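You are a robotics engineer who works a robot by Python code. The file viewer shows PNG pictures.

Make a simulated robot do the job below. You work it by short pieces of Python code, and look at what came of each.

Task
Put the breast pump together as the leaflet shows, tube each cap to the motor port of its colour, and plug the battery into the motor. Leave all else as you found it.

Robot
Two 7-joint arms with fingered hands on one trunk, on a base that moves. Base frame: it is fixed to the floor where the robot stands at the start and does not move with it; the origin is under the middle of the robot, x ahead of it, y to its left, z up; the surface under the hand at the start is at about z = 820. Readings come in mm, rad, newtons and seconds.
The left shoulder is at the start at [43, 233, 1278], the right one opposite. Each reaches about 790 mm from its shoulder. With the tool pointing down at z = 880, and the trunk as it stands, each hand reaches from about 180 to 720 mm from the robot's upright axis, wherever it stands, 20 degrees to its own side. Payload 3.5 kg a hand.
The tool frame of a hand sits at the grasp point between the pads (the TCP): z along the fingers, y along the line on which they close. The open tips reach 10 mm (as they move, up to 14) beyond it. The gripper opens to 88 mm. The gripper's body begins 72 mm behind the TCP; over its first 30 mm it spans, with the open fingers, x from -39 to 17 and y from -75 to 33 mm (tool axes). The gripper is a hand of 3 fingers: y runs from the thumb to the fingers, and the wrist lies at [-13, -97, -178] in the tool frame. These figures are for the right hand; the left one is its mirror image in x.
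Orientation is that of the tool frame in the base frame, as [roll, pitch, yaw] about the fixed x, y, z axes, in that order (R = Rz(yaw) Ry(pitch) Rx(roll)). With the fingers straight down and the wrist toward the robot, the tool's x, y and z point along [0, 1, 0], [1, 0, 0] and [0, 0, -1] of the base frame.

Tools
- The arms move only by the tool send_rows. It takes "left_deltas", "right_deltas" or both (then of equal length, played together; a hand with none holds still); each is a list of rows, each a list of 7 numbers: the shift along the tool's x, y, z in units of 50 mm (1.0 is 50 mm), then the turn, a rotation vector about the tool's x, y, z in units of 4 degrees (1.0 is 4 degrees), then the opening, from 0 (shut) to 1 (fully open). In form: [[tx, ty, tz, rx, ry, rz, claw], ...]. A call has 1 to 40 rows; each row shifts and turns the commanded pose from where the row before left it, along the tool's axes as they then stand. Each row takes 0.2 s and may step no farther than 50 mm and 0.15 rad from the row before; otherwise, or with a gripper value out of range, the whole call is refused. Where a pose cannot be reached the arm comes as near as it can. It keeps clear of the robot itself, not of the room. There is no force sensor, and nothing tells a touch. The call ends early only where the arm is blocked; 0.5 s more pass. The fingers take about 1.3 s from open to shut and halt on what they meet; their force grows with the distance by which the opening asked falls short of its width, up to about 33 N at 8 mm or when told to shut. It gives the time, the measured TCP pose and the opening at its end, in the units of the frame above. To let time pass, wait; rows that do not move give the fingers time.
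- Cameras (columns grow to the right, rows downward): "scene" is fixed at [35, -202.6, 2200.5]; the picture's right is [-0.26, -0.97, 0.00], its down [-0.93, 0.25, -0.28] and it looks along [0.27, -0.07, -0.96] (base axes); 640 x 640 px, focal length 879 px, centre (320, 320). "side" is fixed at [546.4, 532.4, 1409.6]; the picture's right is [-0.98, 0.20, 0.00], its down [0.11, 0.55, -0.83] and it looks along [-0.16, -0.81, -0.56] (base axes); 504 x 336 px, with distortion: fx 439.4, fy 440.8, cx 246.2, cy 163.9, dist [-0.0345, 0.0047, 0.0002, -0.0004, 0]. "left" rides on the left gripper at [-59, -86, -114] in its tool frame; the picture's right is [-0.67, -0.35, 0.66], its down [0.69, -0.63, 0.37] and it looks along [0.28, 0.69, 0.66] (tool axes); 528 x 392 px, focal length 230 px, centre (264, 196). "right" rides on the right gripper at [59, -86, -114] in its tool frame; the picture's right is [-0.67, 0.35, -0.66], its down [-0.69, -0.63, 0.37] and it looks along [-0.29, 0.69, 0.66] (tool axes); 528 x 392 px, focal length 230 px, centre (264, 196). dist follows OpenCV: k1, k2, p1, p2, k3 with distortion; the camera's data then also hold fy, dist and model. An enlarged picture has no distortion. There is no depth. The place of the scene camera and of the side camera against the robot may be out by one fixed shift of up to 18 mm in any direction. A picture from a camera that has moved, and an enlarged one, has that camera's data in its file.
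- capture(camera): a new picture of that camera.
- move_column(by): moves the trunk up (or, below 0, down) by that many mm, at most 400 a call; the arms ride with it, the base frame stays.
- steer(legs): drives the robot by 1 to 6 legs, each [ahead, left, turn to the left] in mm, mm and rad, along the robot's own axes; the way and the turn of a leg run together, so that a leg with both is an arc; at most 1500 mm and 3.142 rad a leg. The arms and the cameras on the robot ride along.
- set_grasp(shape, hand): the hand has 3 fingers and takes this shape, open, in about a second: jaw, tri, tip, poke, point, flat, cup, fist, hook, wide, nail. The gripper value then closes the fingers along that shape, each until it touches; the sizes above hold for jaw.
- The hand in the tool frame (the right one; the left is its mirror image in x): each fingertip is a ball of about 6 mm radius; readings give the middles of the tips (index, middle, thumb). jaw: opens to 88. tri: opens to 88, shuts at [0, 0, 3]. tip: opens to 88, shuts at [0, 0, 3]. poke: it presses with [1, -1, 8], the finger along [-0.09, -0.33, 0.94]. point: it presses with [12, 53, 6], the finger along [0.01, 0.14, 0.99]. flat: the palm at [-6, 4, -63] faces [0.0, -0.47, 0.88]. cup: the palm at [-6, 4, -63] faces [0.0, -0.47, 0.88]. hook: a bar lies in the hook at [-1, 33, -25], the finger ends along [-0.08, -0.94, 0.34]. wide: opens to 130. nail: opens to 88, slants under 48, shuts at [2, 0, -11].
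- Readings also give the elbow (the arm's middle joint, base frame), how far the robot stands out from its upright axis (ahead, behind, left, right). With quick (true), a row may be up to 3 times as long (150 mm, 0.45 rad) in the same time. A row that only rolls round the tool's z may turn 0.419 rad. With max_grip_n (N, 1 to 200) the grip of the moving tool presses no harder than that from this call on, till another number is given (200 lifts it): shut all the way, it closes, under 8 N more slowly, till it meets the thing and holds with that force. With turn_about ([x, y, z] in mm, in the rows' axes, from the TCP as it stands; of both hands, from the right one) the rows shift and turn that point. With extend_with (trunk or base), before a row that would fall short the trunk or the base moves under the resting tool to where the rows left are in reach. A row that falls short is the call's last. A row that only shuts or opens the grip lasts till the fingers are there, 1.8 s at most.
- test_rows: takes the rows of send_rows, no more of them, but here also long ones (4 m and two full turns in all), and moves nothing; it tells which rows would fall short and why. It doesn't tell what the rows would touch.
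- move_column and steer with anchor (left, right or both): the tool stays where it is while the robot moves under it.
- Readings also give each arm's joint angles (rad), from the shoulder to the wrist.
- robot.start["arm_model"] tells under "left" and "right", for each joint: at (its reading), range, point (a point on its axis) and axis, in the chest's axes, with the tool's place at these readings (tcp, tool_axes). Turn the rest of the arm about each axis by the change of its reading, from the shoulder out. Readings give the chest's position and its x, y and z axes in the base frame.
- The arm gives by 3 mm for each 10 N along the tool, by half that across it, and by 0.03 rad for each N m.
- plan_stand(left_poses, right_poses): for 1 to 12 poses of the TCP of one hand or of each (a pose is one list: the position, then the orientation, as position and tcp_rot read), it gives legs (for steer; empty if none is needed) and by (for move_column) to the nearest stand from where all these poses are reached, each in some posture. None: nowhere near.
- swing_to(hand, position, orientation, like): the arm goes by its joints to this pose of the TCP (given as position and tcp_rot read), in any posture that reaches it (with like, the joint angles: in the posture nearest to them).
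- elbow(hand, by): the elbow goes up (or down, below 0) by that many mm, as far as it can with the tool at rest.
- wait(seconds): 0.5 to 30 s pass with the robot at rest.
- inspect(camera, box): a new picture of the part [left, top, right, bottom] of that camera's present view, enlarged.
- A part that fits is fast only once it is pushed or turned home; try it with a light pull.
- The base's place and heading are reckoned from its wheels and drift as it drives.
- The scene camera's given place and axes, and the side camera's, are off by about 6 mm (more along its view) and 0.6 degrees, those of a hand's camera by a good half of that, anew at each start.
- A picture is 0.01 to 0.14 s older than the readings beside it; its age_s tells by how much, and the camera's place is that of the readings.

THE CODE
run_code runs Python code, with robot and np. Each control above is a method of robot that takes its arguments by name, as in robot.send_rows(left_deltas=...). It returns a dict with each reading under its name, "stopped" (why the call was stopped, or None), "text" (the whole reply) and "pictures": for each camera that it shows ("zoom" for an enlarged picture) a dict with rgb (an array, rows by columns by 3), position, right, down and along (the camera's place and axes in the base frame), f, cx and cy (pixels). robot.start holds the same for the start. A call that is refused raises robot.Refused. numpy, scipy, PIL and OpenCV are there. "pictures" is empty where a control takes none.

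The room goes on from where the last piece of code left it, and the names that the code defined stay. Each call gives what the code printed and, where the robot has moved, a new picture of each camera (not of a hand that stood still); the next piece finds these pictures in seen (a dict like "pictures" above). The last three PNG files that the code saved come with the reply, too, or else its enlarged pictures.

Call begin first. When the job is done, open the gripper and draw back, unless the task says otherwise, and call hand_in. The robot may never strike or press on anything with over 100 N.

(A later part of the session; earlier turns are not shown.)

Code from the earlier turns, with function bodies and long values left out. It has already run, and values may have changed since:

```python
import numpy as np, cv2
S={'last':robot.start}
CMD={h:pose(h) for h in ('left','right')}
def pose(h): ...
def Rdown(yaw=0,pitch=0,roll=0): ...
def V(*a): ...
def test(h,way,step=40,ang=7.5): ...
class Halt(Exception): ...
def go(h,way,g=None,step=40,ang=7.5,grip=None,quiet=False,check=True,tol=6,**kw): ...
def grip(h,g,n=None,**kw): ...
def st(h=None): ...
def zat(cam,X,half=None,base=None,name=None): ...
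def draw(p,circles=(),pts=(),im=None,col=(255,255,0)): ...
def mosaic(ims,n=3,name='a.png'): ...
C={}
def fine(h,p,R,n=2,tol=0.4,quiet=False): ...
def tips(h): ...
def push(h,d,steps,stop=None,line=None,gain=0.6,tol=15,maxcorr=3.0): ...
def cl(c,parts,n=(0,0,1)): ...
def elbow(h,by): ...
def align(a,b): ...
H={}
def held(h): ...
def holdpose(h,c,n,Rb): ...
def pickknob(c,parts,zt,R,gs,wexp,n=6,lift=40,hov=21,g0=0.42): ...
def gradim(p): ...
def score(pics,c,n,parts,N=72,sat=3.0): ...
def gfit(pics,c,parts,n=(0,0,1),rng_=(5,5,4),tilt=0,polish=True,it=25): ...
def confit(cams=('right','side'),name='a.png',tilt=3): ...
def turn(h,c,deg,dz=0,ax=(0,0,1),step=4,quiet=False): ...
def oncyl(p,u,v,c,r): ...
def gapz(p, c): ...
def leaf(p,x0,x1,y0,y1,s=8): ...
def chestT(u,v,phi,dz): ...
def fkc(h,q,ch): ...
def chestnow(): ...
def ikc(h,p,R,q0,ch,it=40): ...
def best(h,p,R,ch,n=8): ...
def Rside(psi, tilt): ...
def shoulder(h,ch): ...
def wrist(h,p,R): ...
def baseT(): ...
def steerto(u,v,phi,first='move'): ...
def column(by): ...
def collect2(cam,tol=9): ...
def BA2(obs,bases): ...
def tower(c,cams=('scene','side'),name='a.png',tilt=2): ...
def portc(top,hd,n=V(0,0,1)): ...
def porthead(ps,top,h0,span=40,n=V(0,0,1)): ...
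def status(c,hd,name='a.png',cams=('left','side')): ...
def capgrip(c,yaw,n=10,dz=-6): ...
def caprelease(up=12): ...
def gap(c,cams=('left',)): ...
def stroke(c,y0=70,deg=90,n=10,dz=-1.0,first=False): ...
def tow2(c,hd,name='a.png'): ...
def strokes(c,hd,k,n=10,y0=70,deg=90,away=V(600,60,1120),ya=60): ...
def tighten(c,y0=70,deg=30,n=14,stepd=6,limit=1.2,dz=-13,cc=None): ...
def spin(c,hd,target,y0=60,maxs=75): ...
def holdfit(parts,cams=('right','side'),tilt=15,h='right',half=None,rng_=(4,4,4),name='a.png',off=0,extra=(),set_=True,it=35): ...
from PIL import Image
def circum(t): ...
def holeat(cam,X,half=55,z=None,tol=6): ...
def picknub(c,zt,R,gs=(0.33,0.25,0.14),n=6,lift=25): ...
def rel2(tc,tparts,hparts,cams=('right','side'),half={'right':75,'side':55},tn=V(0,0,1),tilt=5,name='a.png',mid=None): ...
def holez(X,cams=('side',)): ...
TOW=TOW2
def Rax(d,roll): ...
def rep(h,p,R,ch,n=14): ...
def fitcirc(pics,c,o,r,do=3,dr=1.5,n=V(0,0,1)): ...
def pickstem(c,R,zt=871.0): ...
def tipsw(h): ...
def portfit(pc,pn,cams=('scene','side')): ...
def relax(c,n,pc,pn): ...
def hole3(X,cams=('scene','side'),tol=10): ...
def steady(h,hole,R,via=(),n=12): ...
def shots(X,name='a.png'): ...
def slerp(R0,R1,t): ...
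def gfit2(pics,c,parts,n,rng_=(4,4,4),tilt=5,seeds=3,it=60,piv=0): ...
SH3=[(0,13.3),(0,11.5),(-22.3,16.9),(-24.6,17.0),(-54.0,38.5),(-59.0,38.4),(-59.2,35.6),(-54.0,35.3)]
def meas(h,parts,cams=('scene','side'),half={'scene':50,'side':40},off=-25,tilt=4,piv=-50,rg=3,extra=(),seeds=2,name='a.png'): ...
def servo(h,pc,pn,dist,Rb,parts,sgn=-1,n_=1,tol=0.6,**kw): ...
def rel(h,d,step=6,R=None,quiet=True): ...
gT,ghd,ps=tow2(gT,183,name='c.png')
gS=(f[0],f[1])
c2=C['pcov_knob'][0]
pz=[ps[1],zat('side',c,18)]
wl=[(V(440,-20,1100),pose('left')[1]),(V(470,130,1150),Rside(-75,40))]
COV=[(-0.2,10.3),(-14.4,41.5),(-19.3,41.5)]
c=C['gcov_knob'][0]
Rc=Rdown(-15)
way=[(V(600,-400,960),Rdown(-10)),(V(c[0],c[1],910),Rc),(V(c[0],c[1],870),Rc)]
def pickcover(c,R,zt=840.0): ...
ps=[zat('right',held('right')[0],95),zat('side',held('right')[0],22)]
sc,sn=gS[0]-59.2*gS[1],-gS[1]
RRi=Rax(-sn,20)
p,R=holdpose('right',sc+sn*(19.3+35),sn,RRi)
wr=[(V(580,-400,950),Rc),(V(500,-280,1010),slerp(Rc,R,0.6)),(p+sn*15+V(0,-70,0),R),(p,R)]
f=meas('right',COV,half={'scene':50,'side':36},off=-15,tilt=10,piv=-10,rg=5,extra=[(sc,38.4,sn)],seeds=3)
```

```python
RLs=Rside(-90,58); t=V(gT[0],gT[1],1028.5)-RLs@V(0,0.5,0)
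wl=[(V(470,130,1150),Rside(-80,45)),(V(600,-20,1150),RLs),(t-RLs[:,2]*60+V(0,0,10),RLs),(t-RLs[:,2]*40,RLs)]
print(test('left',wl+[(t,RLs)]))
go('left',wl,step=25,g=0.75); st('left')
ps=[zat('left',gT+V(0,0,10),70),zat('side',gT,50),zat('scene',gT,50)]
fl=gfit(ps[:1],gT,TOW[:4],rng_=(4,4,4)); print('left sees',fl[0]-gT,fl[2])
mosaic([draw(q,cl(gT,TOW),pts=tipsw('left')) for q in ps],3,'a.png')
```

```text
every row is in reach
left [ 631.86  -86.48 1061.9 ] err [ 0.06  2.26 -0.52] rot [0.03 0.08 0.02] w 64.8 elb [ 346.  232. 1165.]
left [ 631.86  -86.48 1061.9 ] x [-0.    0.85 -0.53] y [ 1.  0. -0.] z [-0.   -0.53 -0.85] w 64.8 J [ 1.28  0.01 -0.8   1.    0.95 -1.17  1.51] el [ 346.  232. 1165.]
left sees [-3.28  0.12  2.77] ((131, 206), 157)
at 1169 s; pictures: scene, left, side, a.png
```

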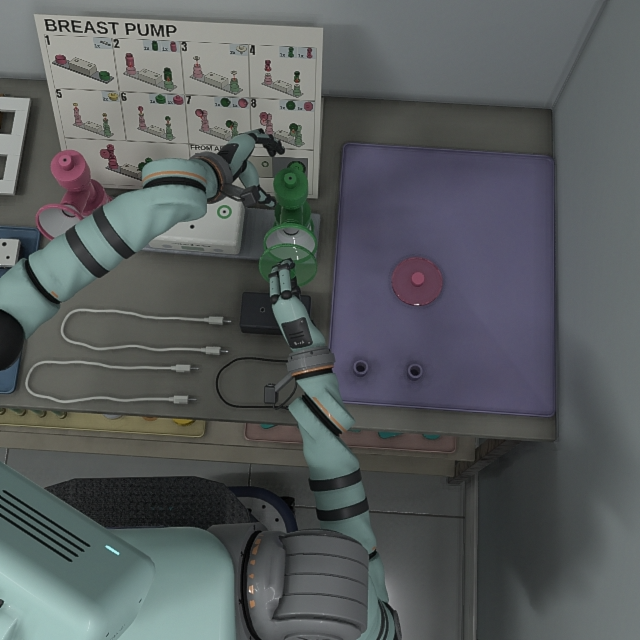

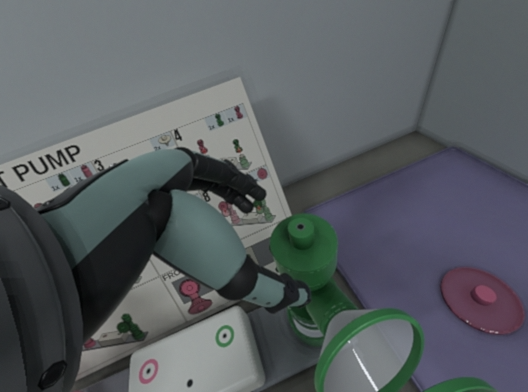

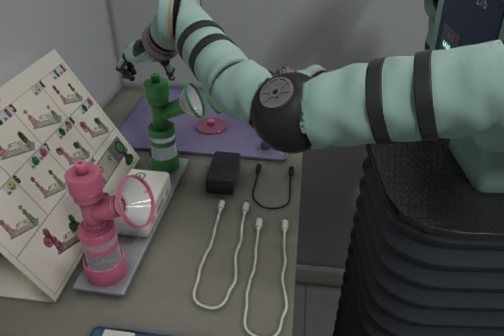

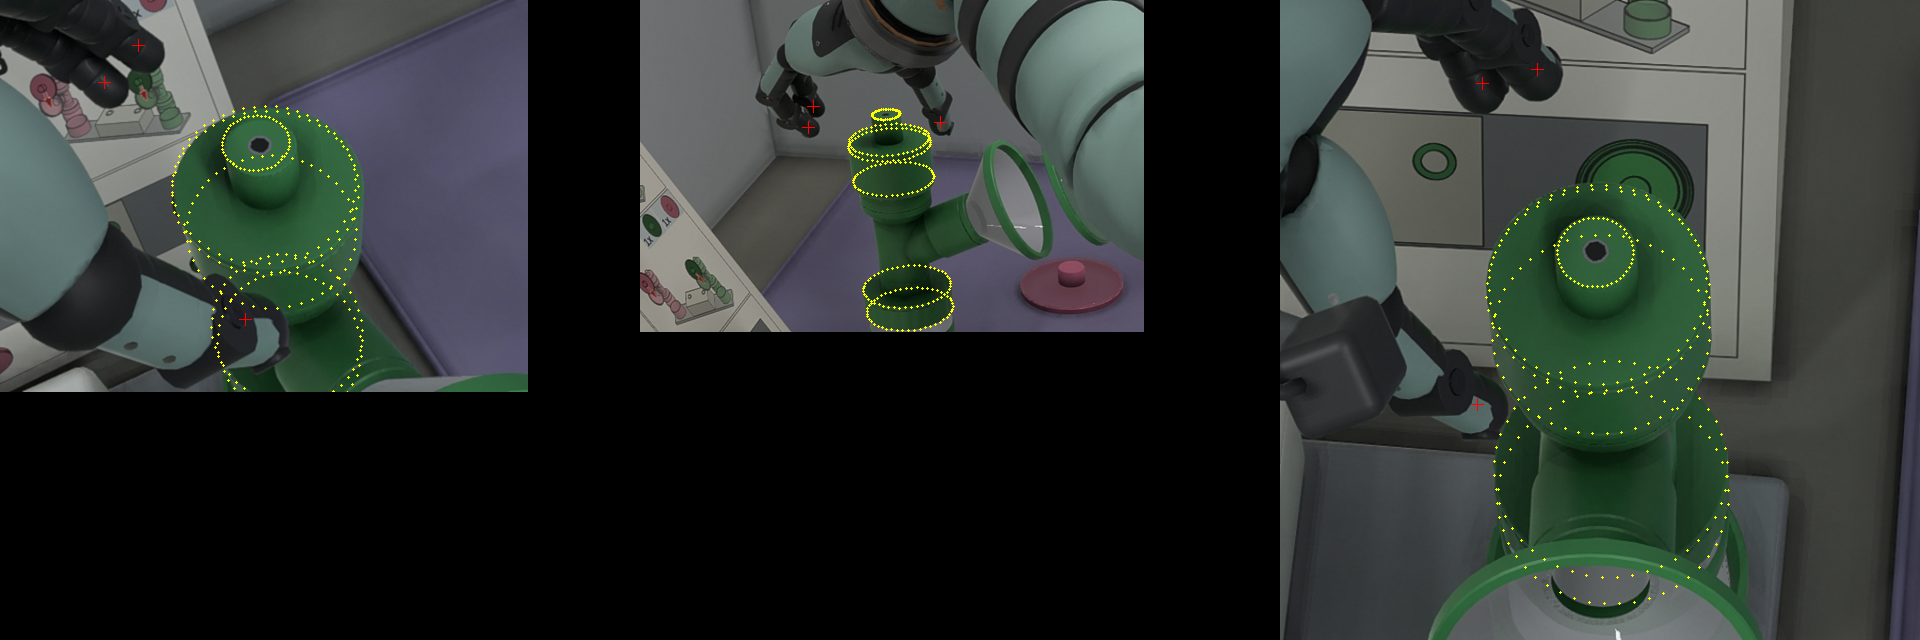

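```python
t=V(gT[0]-0.4,gT[1]+0.8,1029.0)
go('left',[(t-RLs[:,2]*12,RLs,10),(t,RLs,5)])
for g in (0.66,0.6,0.55,0.48): r=grip('left',g,6,quiet=True); print(g,r['left_width'],tips('left').tolist())
r=grip('left',0.42,13,quiet=True); print(r['left_width'],tips('left').tolist())
def shieldfit(S_,half={'scene':45,'side':32},cams=('scene','side'),name='b.png',rg=3,tilt=3,parts=None):
    parts=parts or SH3[2:]
    ps=[zat(k,S_[0]-S_[1]*42,half.get(k,60)) for k in cams]
    f=gfit2(ps,S_[0],parts,S_[1],rng_=(rg,rg,rg),tilt=tilt,piv=-55,seeds=2,it=45)
    print('shield rim',f[0]-59.2*f[1],'moved',f[0]-59.2*f[1]-(S_[0]-59.2*S_[1]),'n',f[1]*57.3)
    mosaic([draw(q,cl(f[0],parts,f[1])) for q in ps],3,name); return f[0],f[1]
gS=shieldfit(gS)
```

```text
left [ 630.67 -108.2  1028.4 ] err [-1.22  0.94 -0.6 ] rot [ 0.03 -0.13  0.09] w 64.8 elb [ 345.  215. 1181.]
0.66 58.6 [[-6.9, 34.6, 3.0], [6.7, 34.2, 2.6], [0.3, -34.0, 2.3]]
0.6 53.3 [[-6.3, 31.8, 3.0], [7.3, 32.5, 3.2], [0.4, -33.1, 2.9]]
0.55 48.3 [[-7.4, 29.9, 2.4], [7.1, 30.0, 3.4], [0.2, -30.1, 3.5]]
0.48 44.5 [[-6.9, 29.2, 4.1], [7.3, 28.9, 2.7], [0.3, -29.6, 1.6]]
43.3 [[-6.4, 27.9, 2.5], [7.5, 27.8, 3.5], [0.2, -27.7, 1.7]]
  scores [475, 475] spread [0. 0.]
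shield rim [ 552.02 -113.7  1000.2 ] moved [-0.09  0.76 -0.16] n [ 51.96   2.72 -24.  ]
at 1174 s; pictures: scene, left, side, b.png
```

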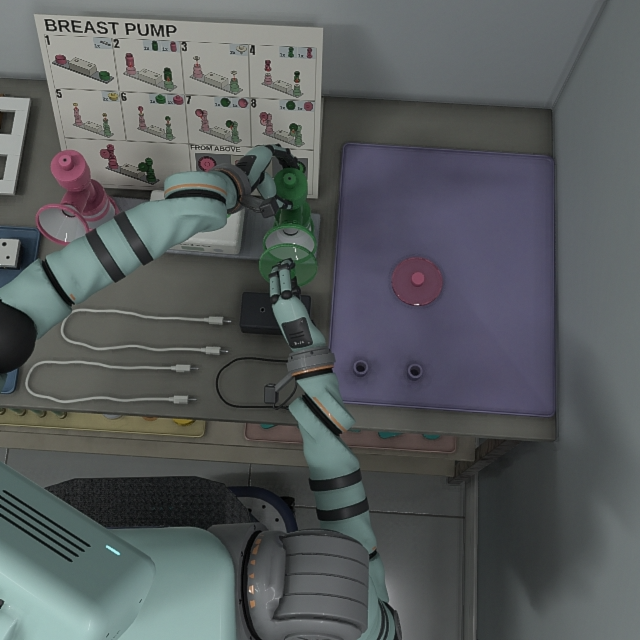

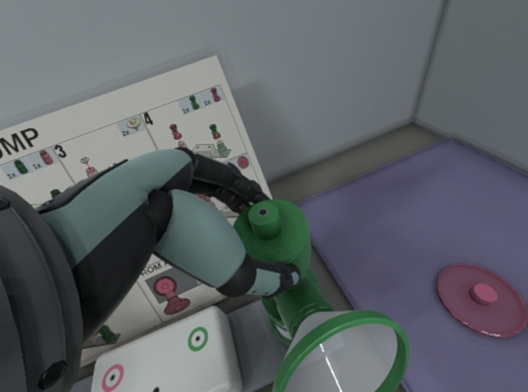

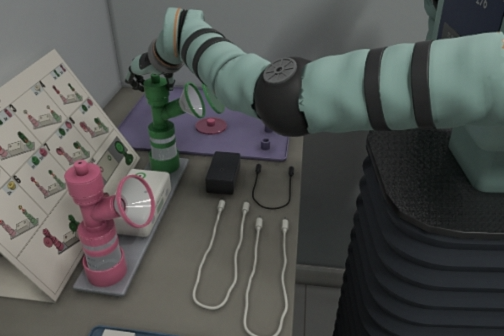

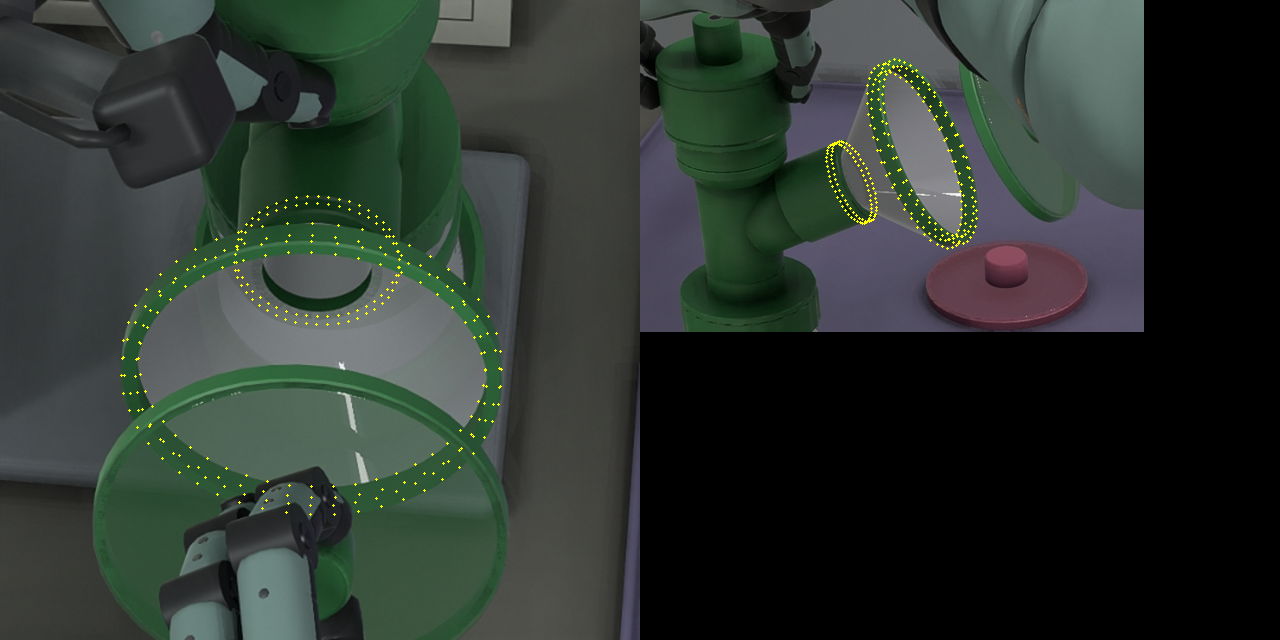

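```python
sc,sn=gS[0]-59.2*gS[1],-gS[1]
def relmove(h,c,n,c2,n2,step=8,gr=1.0):
    A=align(n,n2); A=slerp(np.eye(3),A,gr); p,R=CMD[h]
    go(h,(c2+A@(p-c),A@R),step=step,quiet=True,check=False,tol=15)
def covmeas(half={'scene':45,'side':30},tilt=3,rg=3,cams=('scene','side')):
    f=meas('right',COV,cams=cams,half=half,off=-17,tilt=tilt,piv=-17,rg=rg,extra=[(sc,38.4,sn)],seeds=2)
    ax,lat=relax(f[0]-19.3*f[1],-f[1],sc,sn); return f[0],f[1],ax,lat
c,n=held('right')
for dist in (14,7):
    relmove('right',c,n,sc+sn*(19.3+dist),sn)
    c,n,ax,lat=covmeas()
```

```text
scores [242, 242] spread [0. 0.]
  d [-1.34 -0.78 -0.82]
in hand [ 1.47  1.23 -2.94] [-0.01  0.02 -1.  ]
  axial 13.6  left -0.8 up 0.2 | angle left -1.2 up 0.5
  scores [233, 233] spread [0.  0.1]
  d [ 1.22  0.84 -1.11]
in hand [ 2.36  1.01 -1.33] [-0.    0.02 -1.  ]
  axial 7.4  left -0.9 up 0.5 | angle left 0.1 up 0.2
at 1177 s; pictures: scene, right, side, a.png
```

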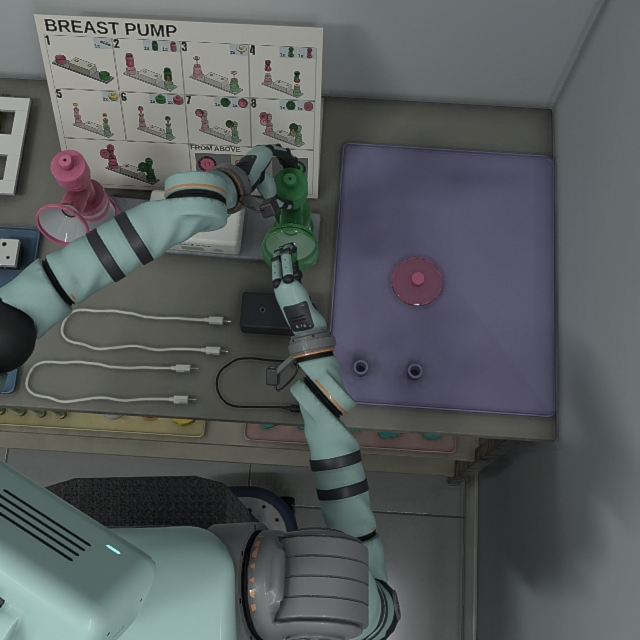

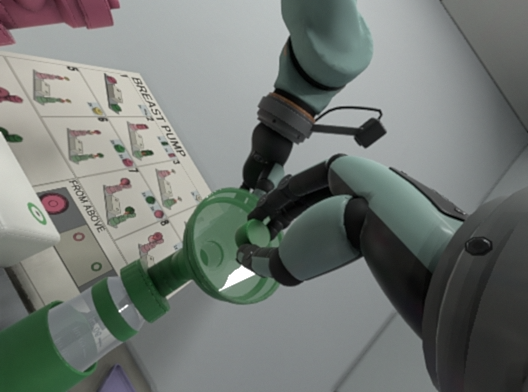

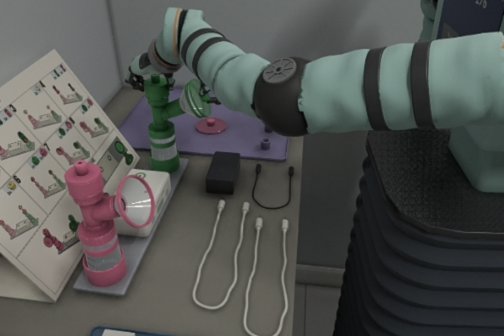

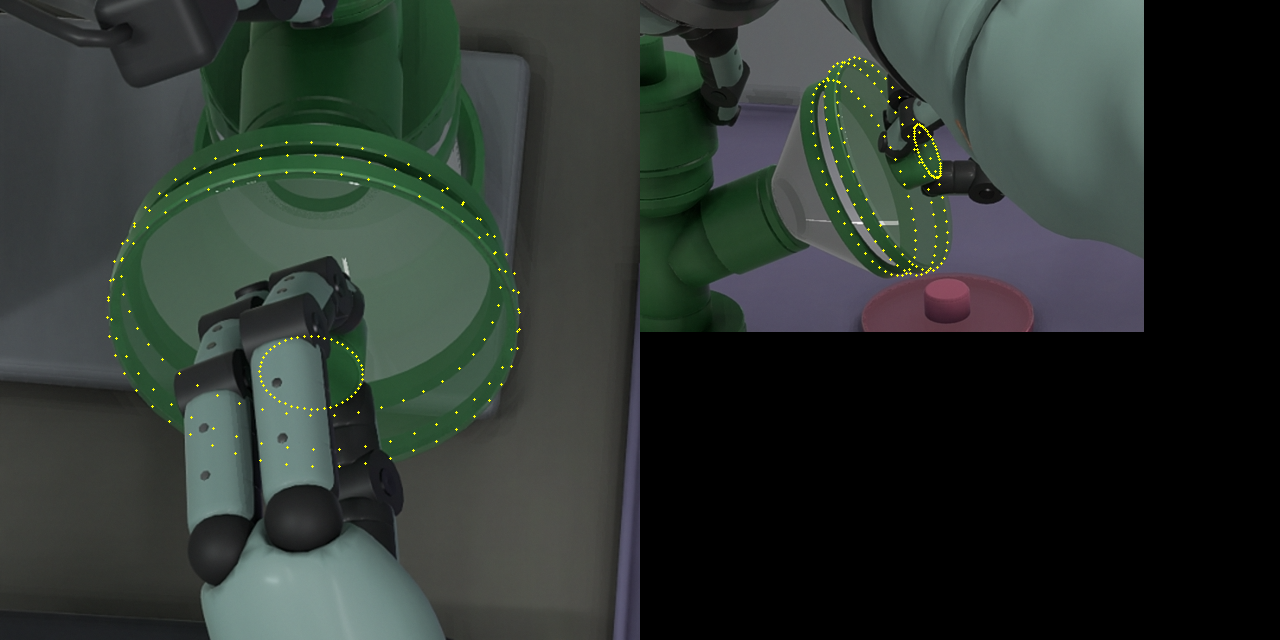

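```python
rel('right',-lat-sn*(ax-3))
c,n,ax,lat=covmeas(tilt=2,rg=2)
if np.linalg.norm(lat)>0.5:
    rel('right',-lat*0.9); c,n,ax,lat=covmeas(tilt=2,rg=2)
```

```text
scores [234, 234] spread [0.  0.1]
  d [-0.8  -0.07  1.66]
in hand [ 1.92  2.13 -2.73] [ 0.01  0.01 -1.  ]
  axial 3.6  left 0.4 up 0.2 | angle left -0.2 up 0.8
at 1177 s; pictures: scene, right, side, a.png
```

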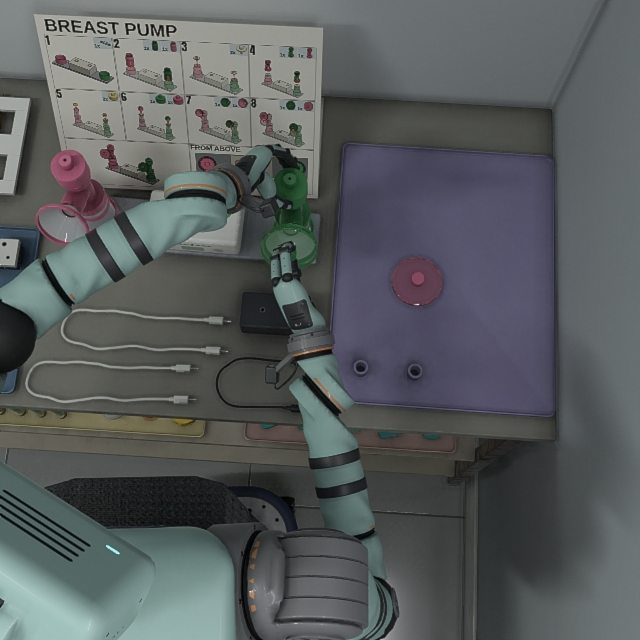

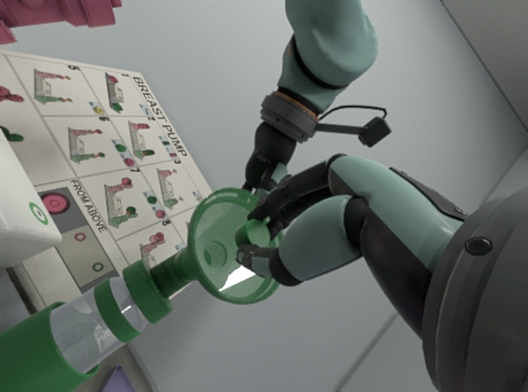

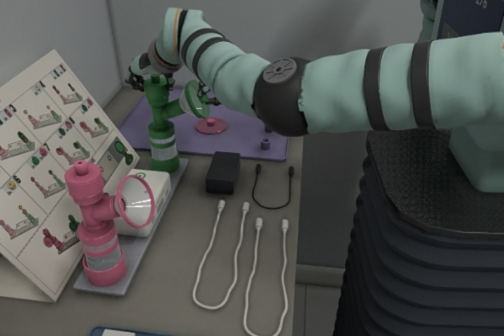

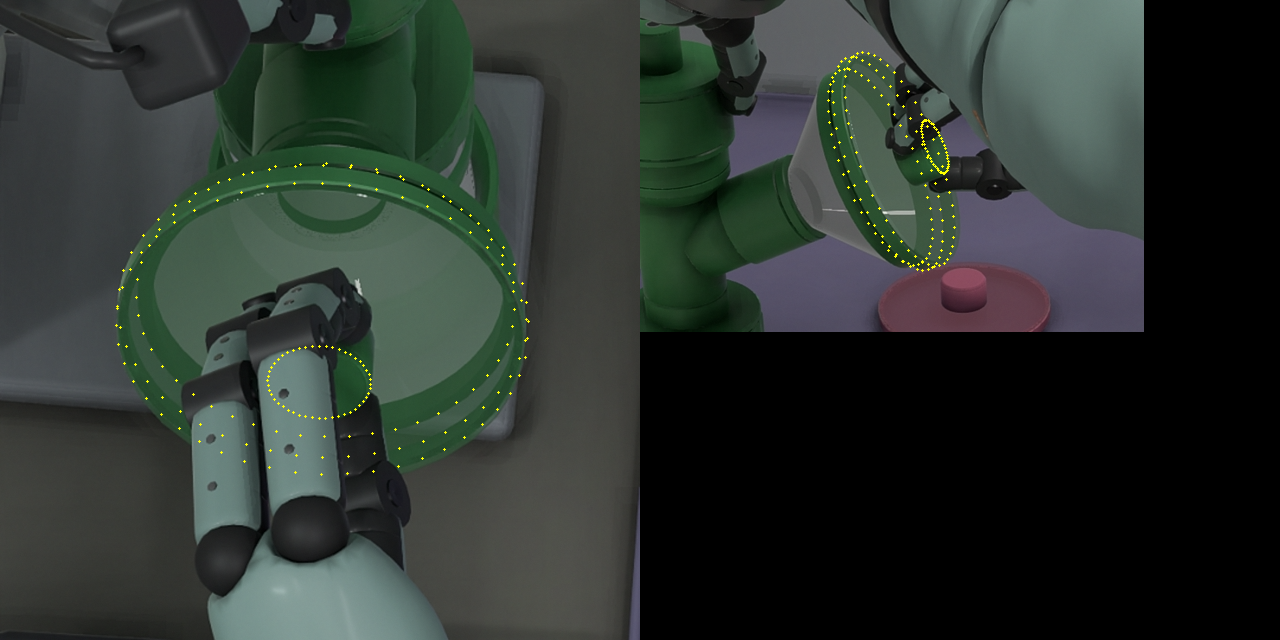

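```python
rel('right',-0.6*lat-sn*2.5)
lag0=(CMD['right'][0]-pose('right')[0])@(-sn); print('lag0',lag0); cmdA=CMD['right'][0].copy()
for k in range(7):
    push('right',-sn,[2])
    if (CMD['right'][0]-pose('right')[0])@(-sn)-lag0>4.2: break
print('advanced cmd',(CMD['right'][0]-cmdA)@(-sn))
c,n,ax,lat=covmeas(tilt=3,rg=3)
ps=[zat('side',sc,26),zat('left',sc,70),zat('right',sc,80)]; mosaic([draw(q,[]) for q in ps],3,'b.png')
```

```text
lag0 2.331923740670837
meas [ 537.43 -116.39 1005.5 ] lag 1.9 side [-0.85 -0.08 -1.86] rot [-0.19 -0.16  0.38] w 16.6 tipz [3.2 2.9 1.6]
meas [ 537.61 -117.49 1005.4 ] lag 3.8 side [-0.81 -1.19 -1.89] rot [-0.19 -0.16  0.38] w 16.6 tipz [3.2 2.9 1.6]
meas [ 539.06 -117.41 1003.2 ] lag 3.5 side [-1.39 -1.21 -3.15] rot [-0.22 -0.27  0.3 ] w 16.7 tipz [3.2 2.9 1.6]
meas [ 541.44 -116.04 1003.7 ] lag 3.5 side [-0.84  0.06 -1.81] rot [-0.15 -0.32  0.38] w 17.0 tipz [3.2 2.9 1.6]
meas [ 541.85 -115.69 1003.7 ] lag 5.1 side [-0.78  0.39 -1.65] rot [-0.15 -0.32  0.38] w 17.1 tipz [3.2 2.9 1.6]
meas [ 543.11 -115.36 1003.7 ] lag 6.0 side [-0.57  0.67 -1.16] rot [-0.14 -0.37  0.22] w 17.5 tipz [3.2 2.9 1.6]
meas [ 543.49 -115.54 1003.7 ] lag 7.6 side [-0.5   0.47 -1.02] rot [-0.14 -0.37  0.22] w 17.6 tipz [2.3 2.9 1.3]
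advanced cmd 13.999999999999968
  scores [220, 219] spread [0.  0.1]
  d [-0.86 -0.08  0.84]
in hand [ 1.74  2.53 -3.86] [ 0.01  0.04 -1.  ]
  axial -6.1  left 0.7 up 1.1 | angle left -1.2 up -0.3
at 1181 s; pictures: scene, right, side, a.png, b.png
```

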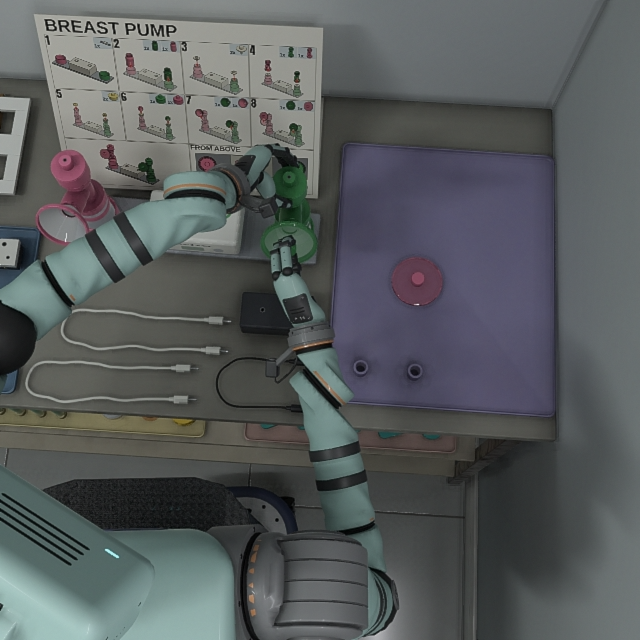

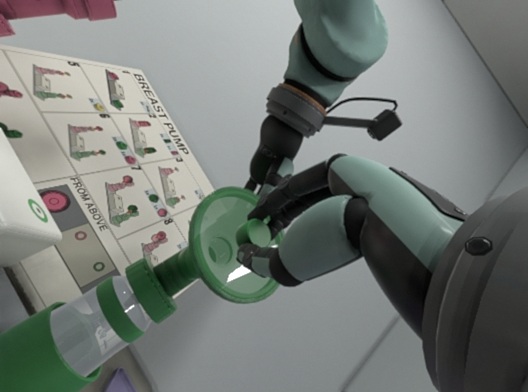

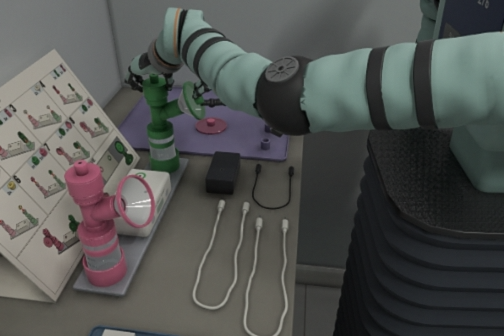

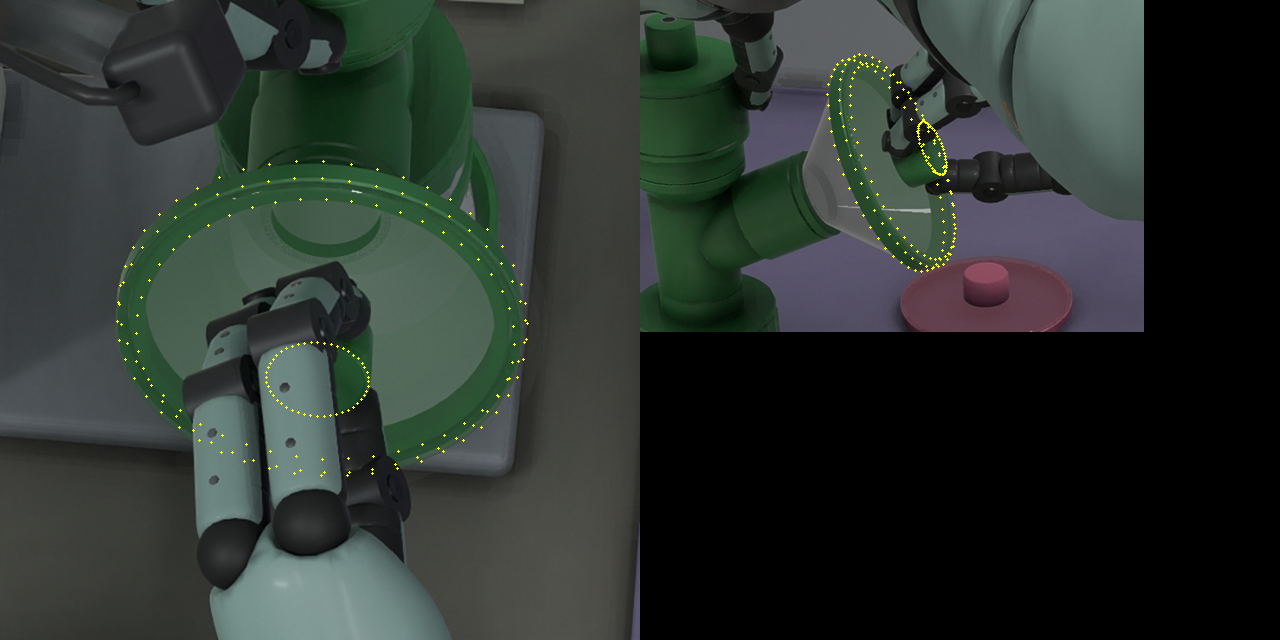

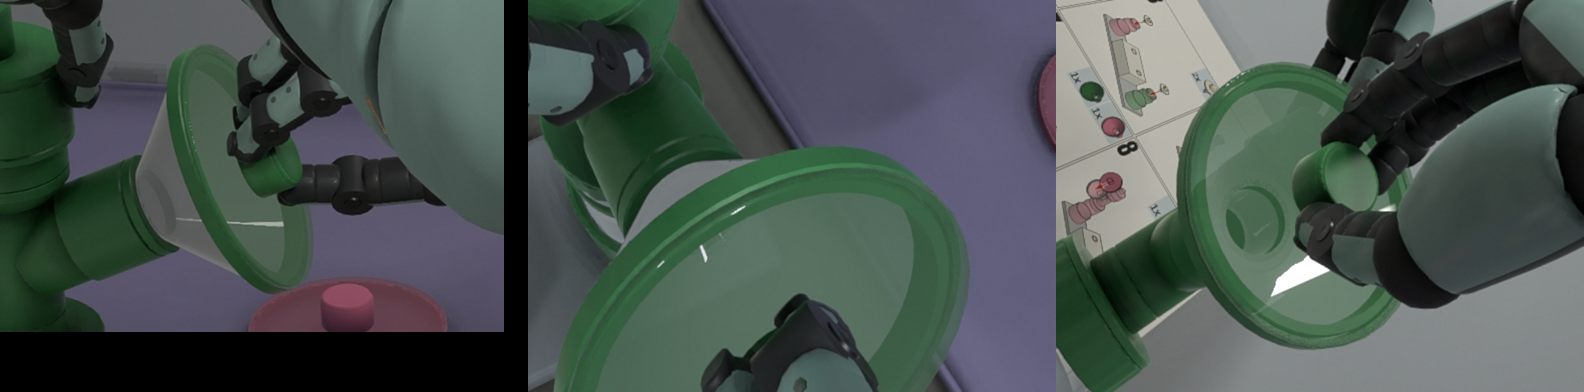

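```python
cmdP=CMD['right'][0].copy()
def gaps(name='b.png'):
    return [zat('side',sc,26),zat('left',sc,70)]
go('right',(cmdA-sn*5,None),step=2,check=False,tol=15); A=gaps()
go('right',(cmdA-sn*1.5,None),step=2,check=False,tol=15); B=gaps()
c,n,ax,lat=covmeas(tilt=2,rg=3)
f=gfit2([zat('scene',sc,45),B[0]],gS[0],SH3[2:4],gS[1],rng_=(3,3,3),tilt=0,seeds=1); print('collar moved',(f[0]-gS[0])@sn)
mosaic([draw(q,[]) for q in A+B],2,'b.png')
```

```text
right [ 539.5  -117.15 1004.2 ] err [-3.25 -1.07 -1.09] rot [-0.24 -0.17  0.27] w 17.4 elb [  68. -244.  961.]
right [ 538.51 -116.44 1004.6 ] err [-1.07 -0.2  -2.16] rot [-0.25 -0.11  0.13] w 17.1 elb [  63. -244.  963.]
  scores [220, 220] spread [0. 0.]
  d [ 1.32  0.42 -0.61]
in hand [ 2.07  2.63 -2.38] [ 0.01  0.02 -1.  ]
  axial -2.6  left 0.4 up 0.1 | angle left -1.1 up 0.3
  scores [103] spread [0.]
collar moved 2.1854338923360523
at 1183 s; pictures: scene, right, side, a.png, b.png
```

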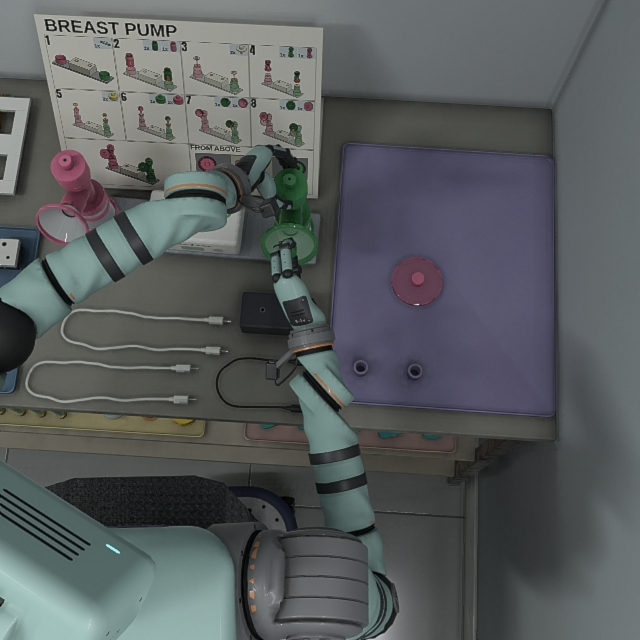

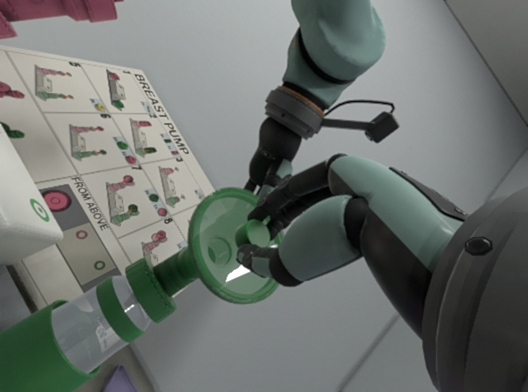

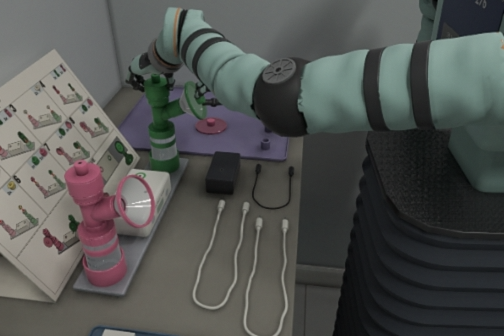

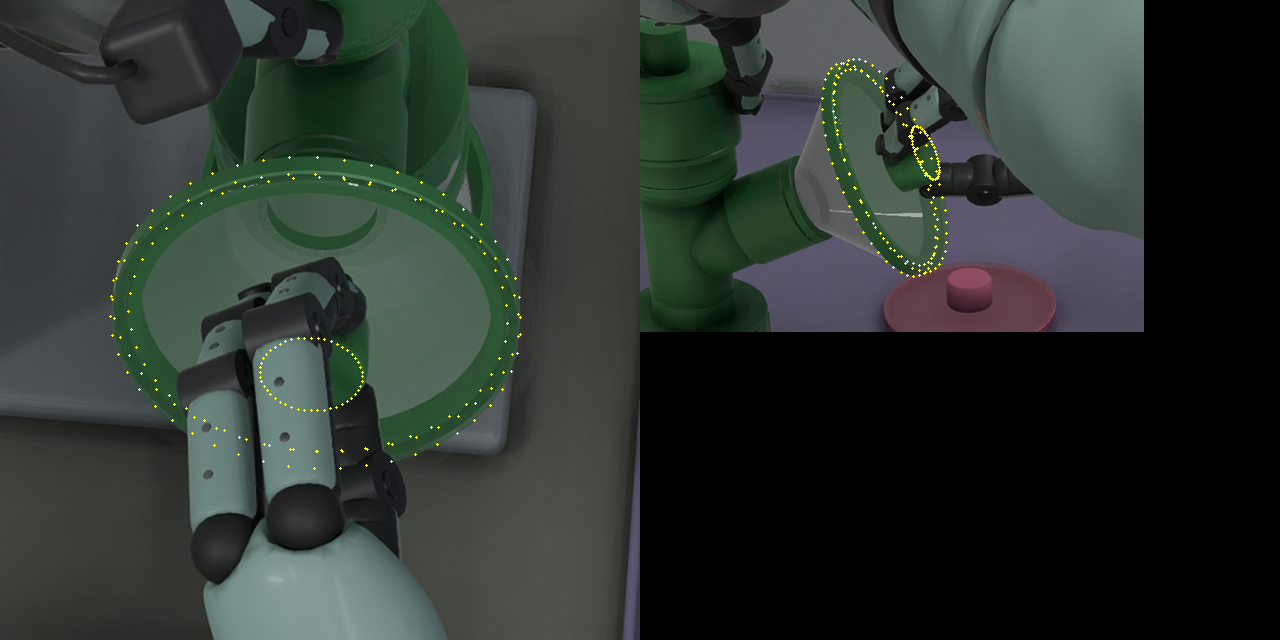

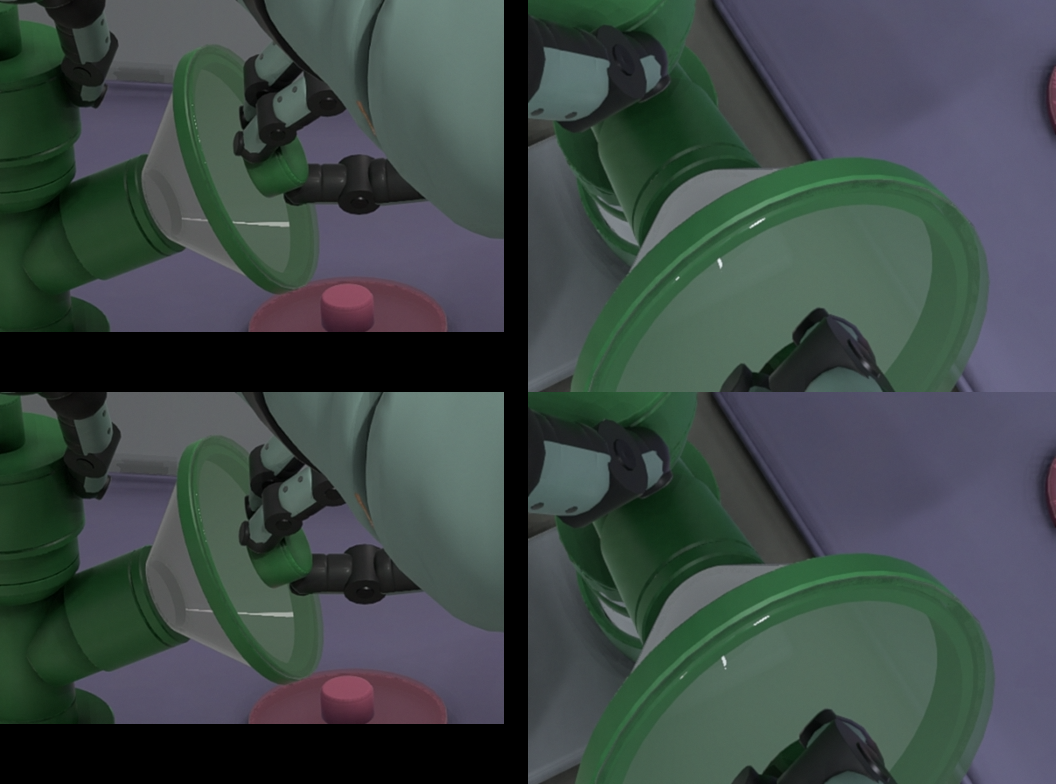

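```python
go('right',(cmdA-sn*11,None),step=2,check=False,tol=15)
go('right',(cmdA-sn*5.5,None),step=2,check=False,tol=15)
grip('right',0.28,quiet=True); grip('right',0.5)
go('right',[(CMD['right'][0]+sn*20,None,6),(CMD['right'][0]+sn*45,None,15)])
grip('left',0.6,quiet=True); grip('left',0.75)
go('left',[(CMD['left'][0]-RLs[:,2]*25,None,8),(CMD['left'][0]-RLs[:,2]*70+V(0,0,10),None,20)])
go('left',[(V(560,30,1160),RLs),(V(470,130,1150),Rside(-80,45)),(V(400,210,1080),Rside(-75,40))],step=30)
c=C['pcov_knob'][0]; Rc=Rdown(0)
wr=[(CMD['right'][0]+V(0,-100,0),pose('right')[1]),(V(520,-290,1000),slerp(pose('right')[1],Rc,0.6)),(V(c[0],c[1],920),Rc),(V(c[0],c[1],870),Rc)]
print(test('right',wr)); go('right',wr,step=25)
gT,ghd,ps=tow2(gT,183,name='c.png')
```

```text
right [ 542.14 -116.22 1003.5 ] err [-6.05 -0.43  0.72] rot [-0.15 -0.32  0.32] w 17.5 elb [  71. -245.  960.]
right [ 541.55 -116.64 1003.4 ] err [-1.66 -0.59 -1.68] rot [-0.16 -0.26  0.3 ] w 17.5 elb [  69. -244.  960.]
right [ 541.17 -116.46 1003.6 ] err [-2.04 -0.41 -1.48] rot [-0.19 -0.16  0.27] w 44.8 elb [  67. -245.  962.]
right [ 499.16 -119.95 1022.  ] err [-3.24 -1.76 -1.94] rot [-0.19 -0.16  0.27] w 44.6 elb [  28. -249.  967.]
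left [ 630.68 -109.15 1030.5 ] err [-1.21 -0.01  1.5 ] rot [ 0.09 -0.03  0.09] w 65.1 elb [ 345.  214. 1176.]
left [ 629.66  -70.83 1100.5 ] err [-2.24  1.21  2.14] rot [ 0.09 -0.03  0.09] w 65.1 elb [ 362.  264. 1200.]
Traceback (most recent call last):
  File "code187", line 7, in <module>
    go('left',[(V(560,30,1160),RLs),(V(470,130,1150),Rside(-80,45)),(V(400,210,1080),Rside(-75,40))],step=30)
    ~~^^^^^^^^^^^^^^^^^^^^^^^^^^^^^^^^^^^^^^^^^^^^^^^^^^^^^^^^^^^^^^^^^^^^^^^^^^^^^^^^^^^^^^^^^^^^^^^^^^^^^^^
Halt: left hand would fall short: row 15 (row 15: joint 4 at its end (1 is at the shoulder); short by 18.0 mm and 0.017 rad; another posture of the arm reaches the last pose; with extend_with the robot looks for a place from which the rows are in reach)
at 1192 s; pictures: scene, right, left, side
```

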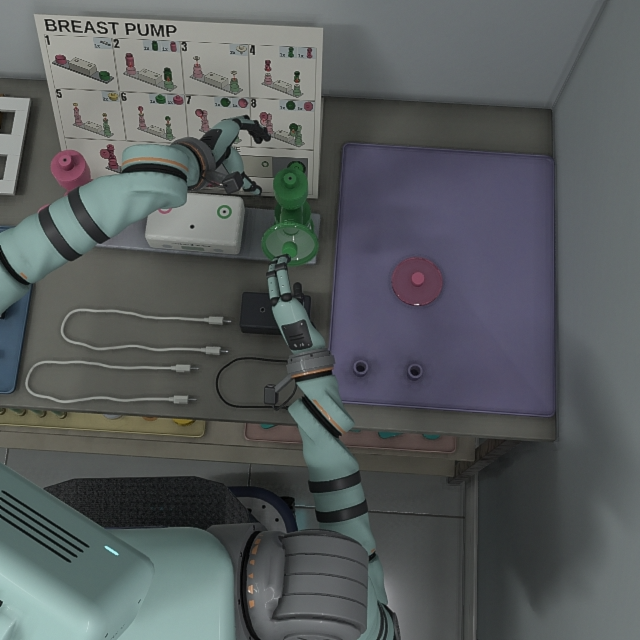

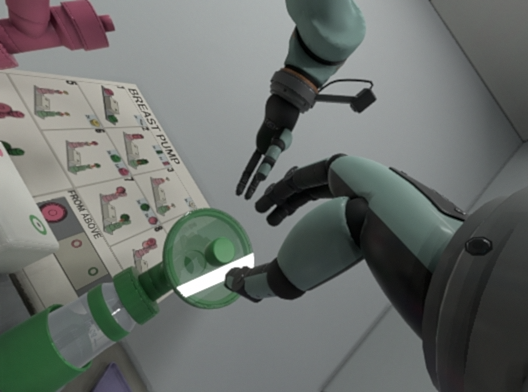

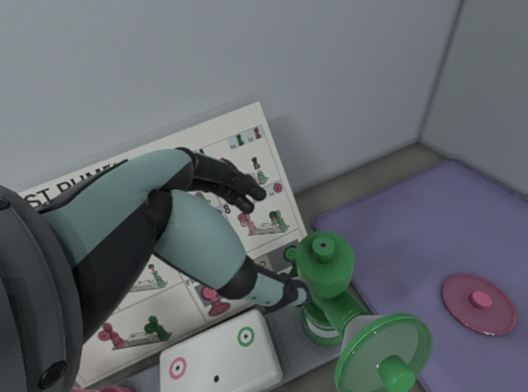

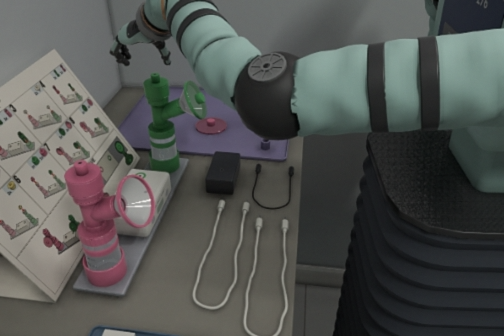

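```python
go('left',[(V(560,30,1160),RLs),(V(480,140,1160),Rside(-80,55))],step=30)
c=C['pcov_knob'][0]; Rc=Rdown(0)
wr=[(CMD['right'][0]+V(-10,-100,0),pose('right')[1]),(V(520,-290,1000),slerp(pose('right')[1],Rc,0.6)),(V(c[0],c[1],920),Rc),(V(c[0],c[1],870),Rc)]
print(test('right',wr)); go('right',wr,step=25,g=0.5)
pickcover(c,Rc)
gT,ghd,ps=tow2(gT,183,name='c.png')
```

```text
left [ 476.53  141.48 1161.3 ] err [-3.47  1.48  1.3 ] rot [-0.08 -0.23 -0.1 ] w 65.2 elb [ 284.  493. 1198.]
every row is in reach
right [ 567.22 -314.49  869.3 ] err [-3.07  0.44 -0.7 ] rot [-0.23 -0.15  0.13] w 44.6 elb [ 182. -358. 1028.]
fine right [ 571.04 -316.01  863.2 ] err [ 0.75 -1.08 -0.8 ] rot [-0.11 -0.21  0.13] elb [ 185. -358. 1029.]
seen [0.56 0.86 0.  ] ((127, 158), 117)
right [ 570.71 -313.26  840.8 ] err [1.14 1.23 0.8 ] rot [0.4  0.38 0.13] w 44.6 elb [ 182. -352. 1023.]
0.38 32.7 [[7.2, 21.5, 4.7], [-7.2, 21.3, 3.5], [0.0, -22.2, 2.4]]
0.3 26.9 [[6.8, 18.3, 3.0], [-6.3, 20.1, 3.0], [0.6, -20.7, 2.5]]
0.24 21.9 [[6.8, 14.9, 3.4], [-7.5, 16.8, 2.8], [-0.6, -14.0, 2.7]]
0.16 17.5 [[6.7, 14.1, 2.0], [-7.2, 15.6, 3.4], [-0.6, -14.0, 2.7]]
(array([-1.71,  1.29]), np.float64(15.328017202472012))
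right [ 569.5  -313.15  864.5 ] err [-0.06  1.34 -0.5 ] rot [0.4  0.38 0.07] w 14.9 elb [ 186. -358. 1032.]
14.9 [[8.3, 12.8, 2.3], [-7.7, 15.4, 2.6], [0.1, -12.9, 2.1]]
top [ 632.58 -109.47 1019.03] tilt [-0.04  0.29] ((350, 522), 401) port (np.float64(183.0), 107)
at 1207 s; pictures: scene, right, left, side, c.png
```

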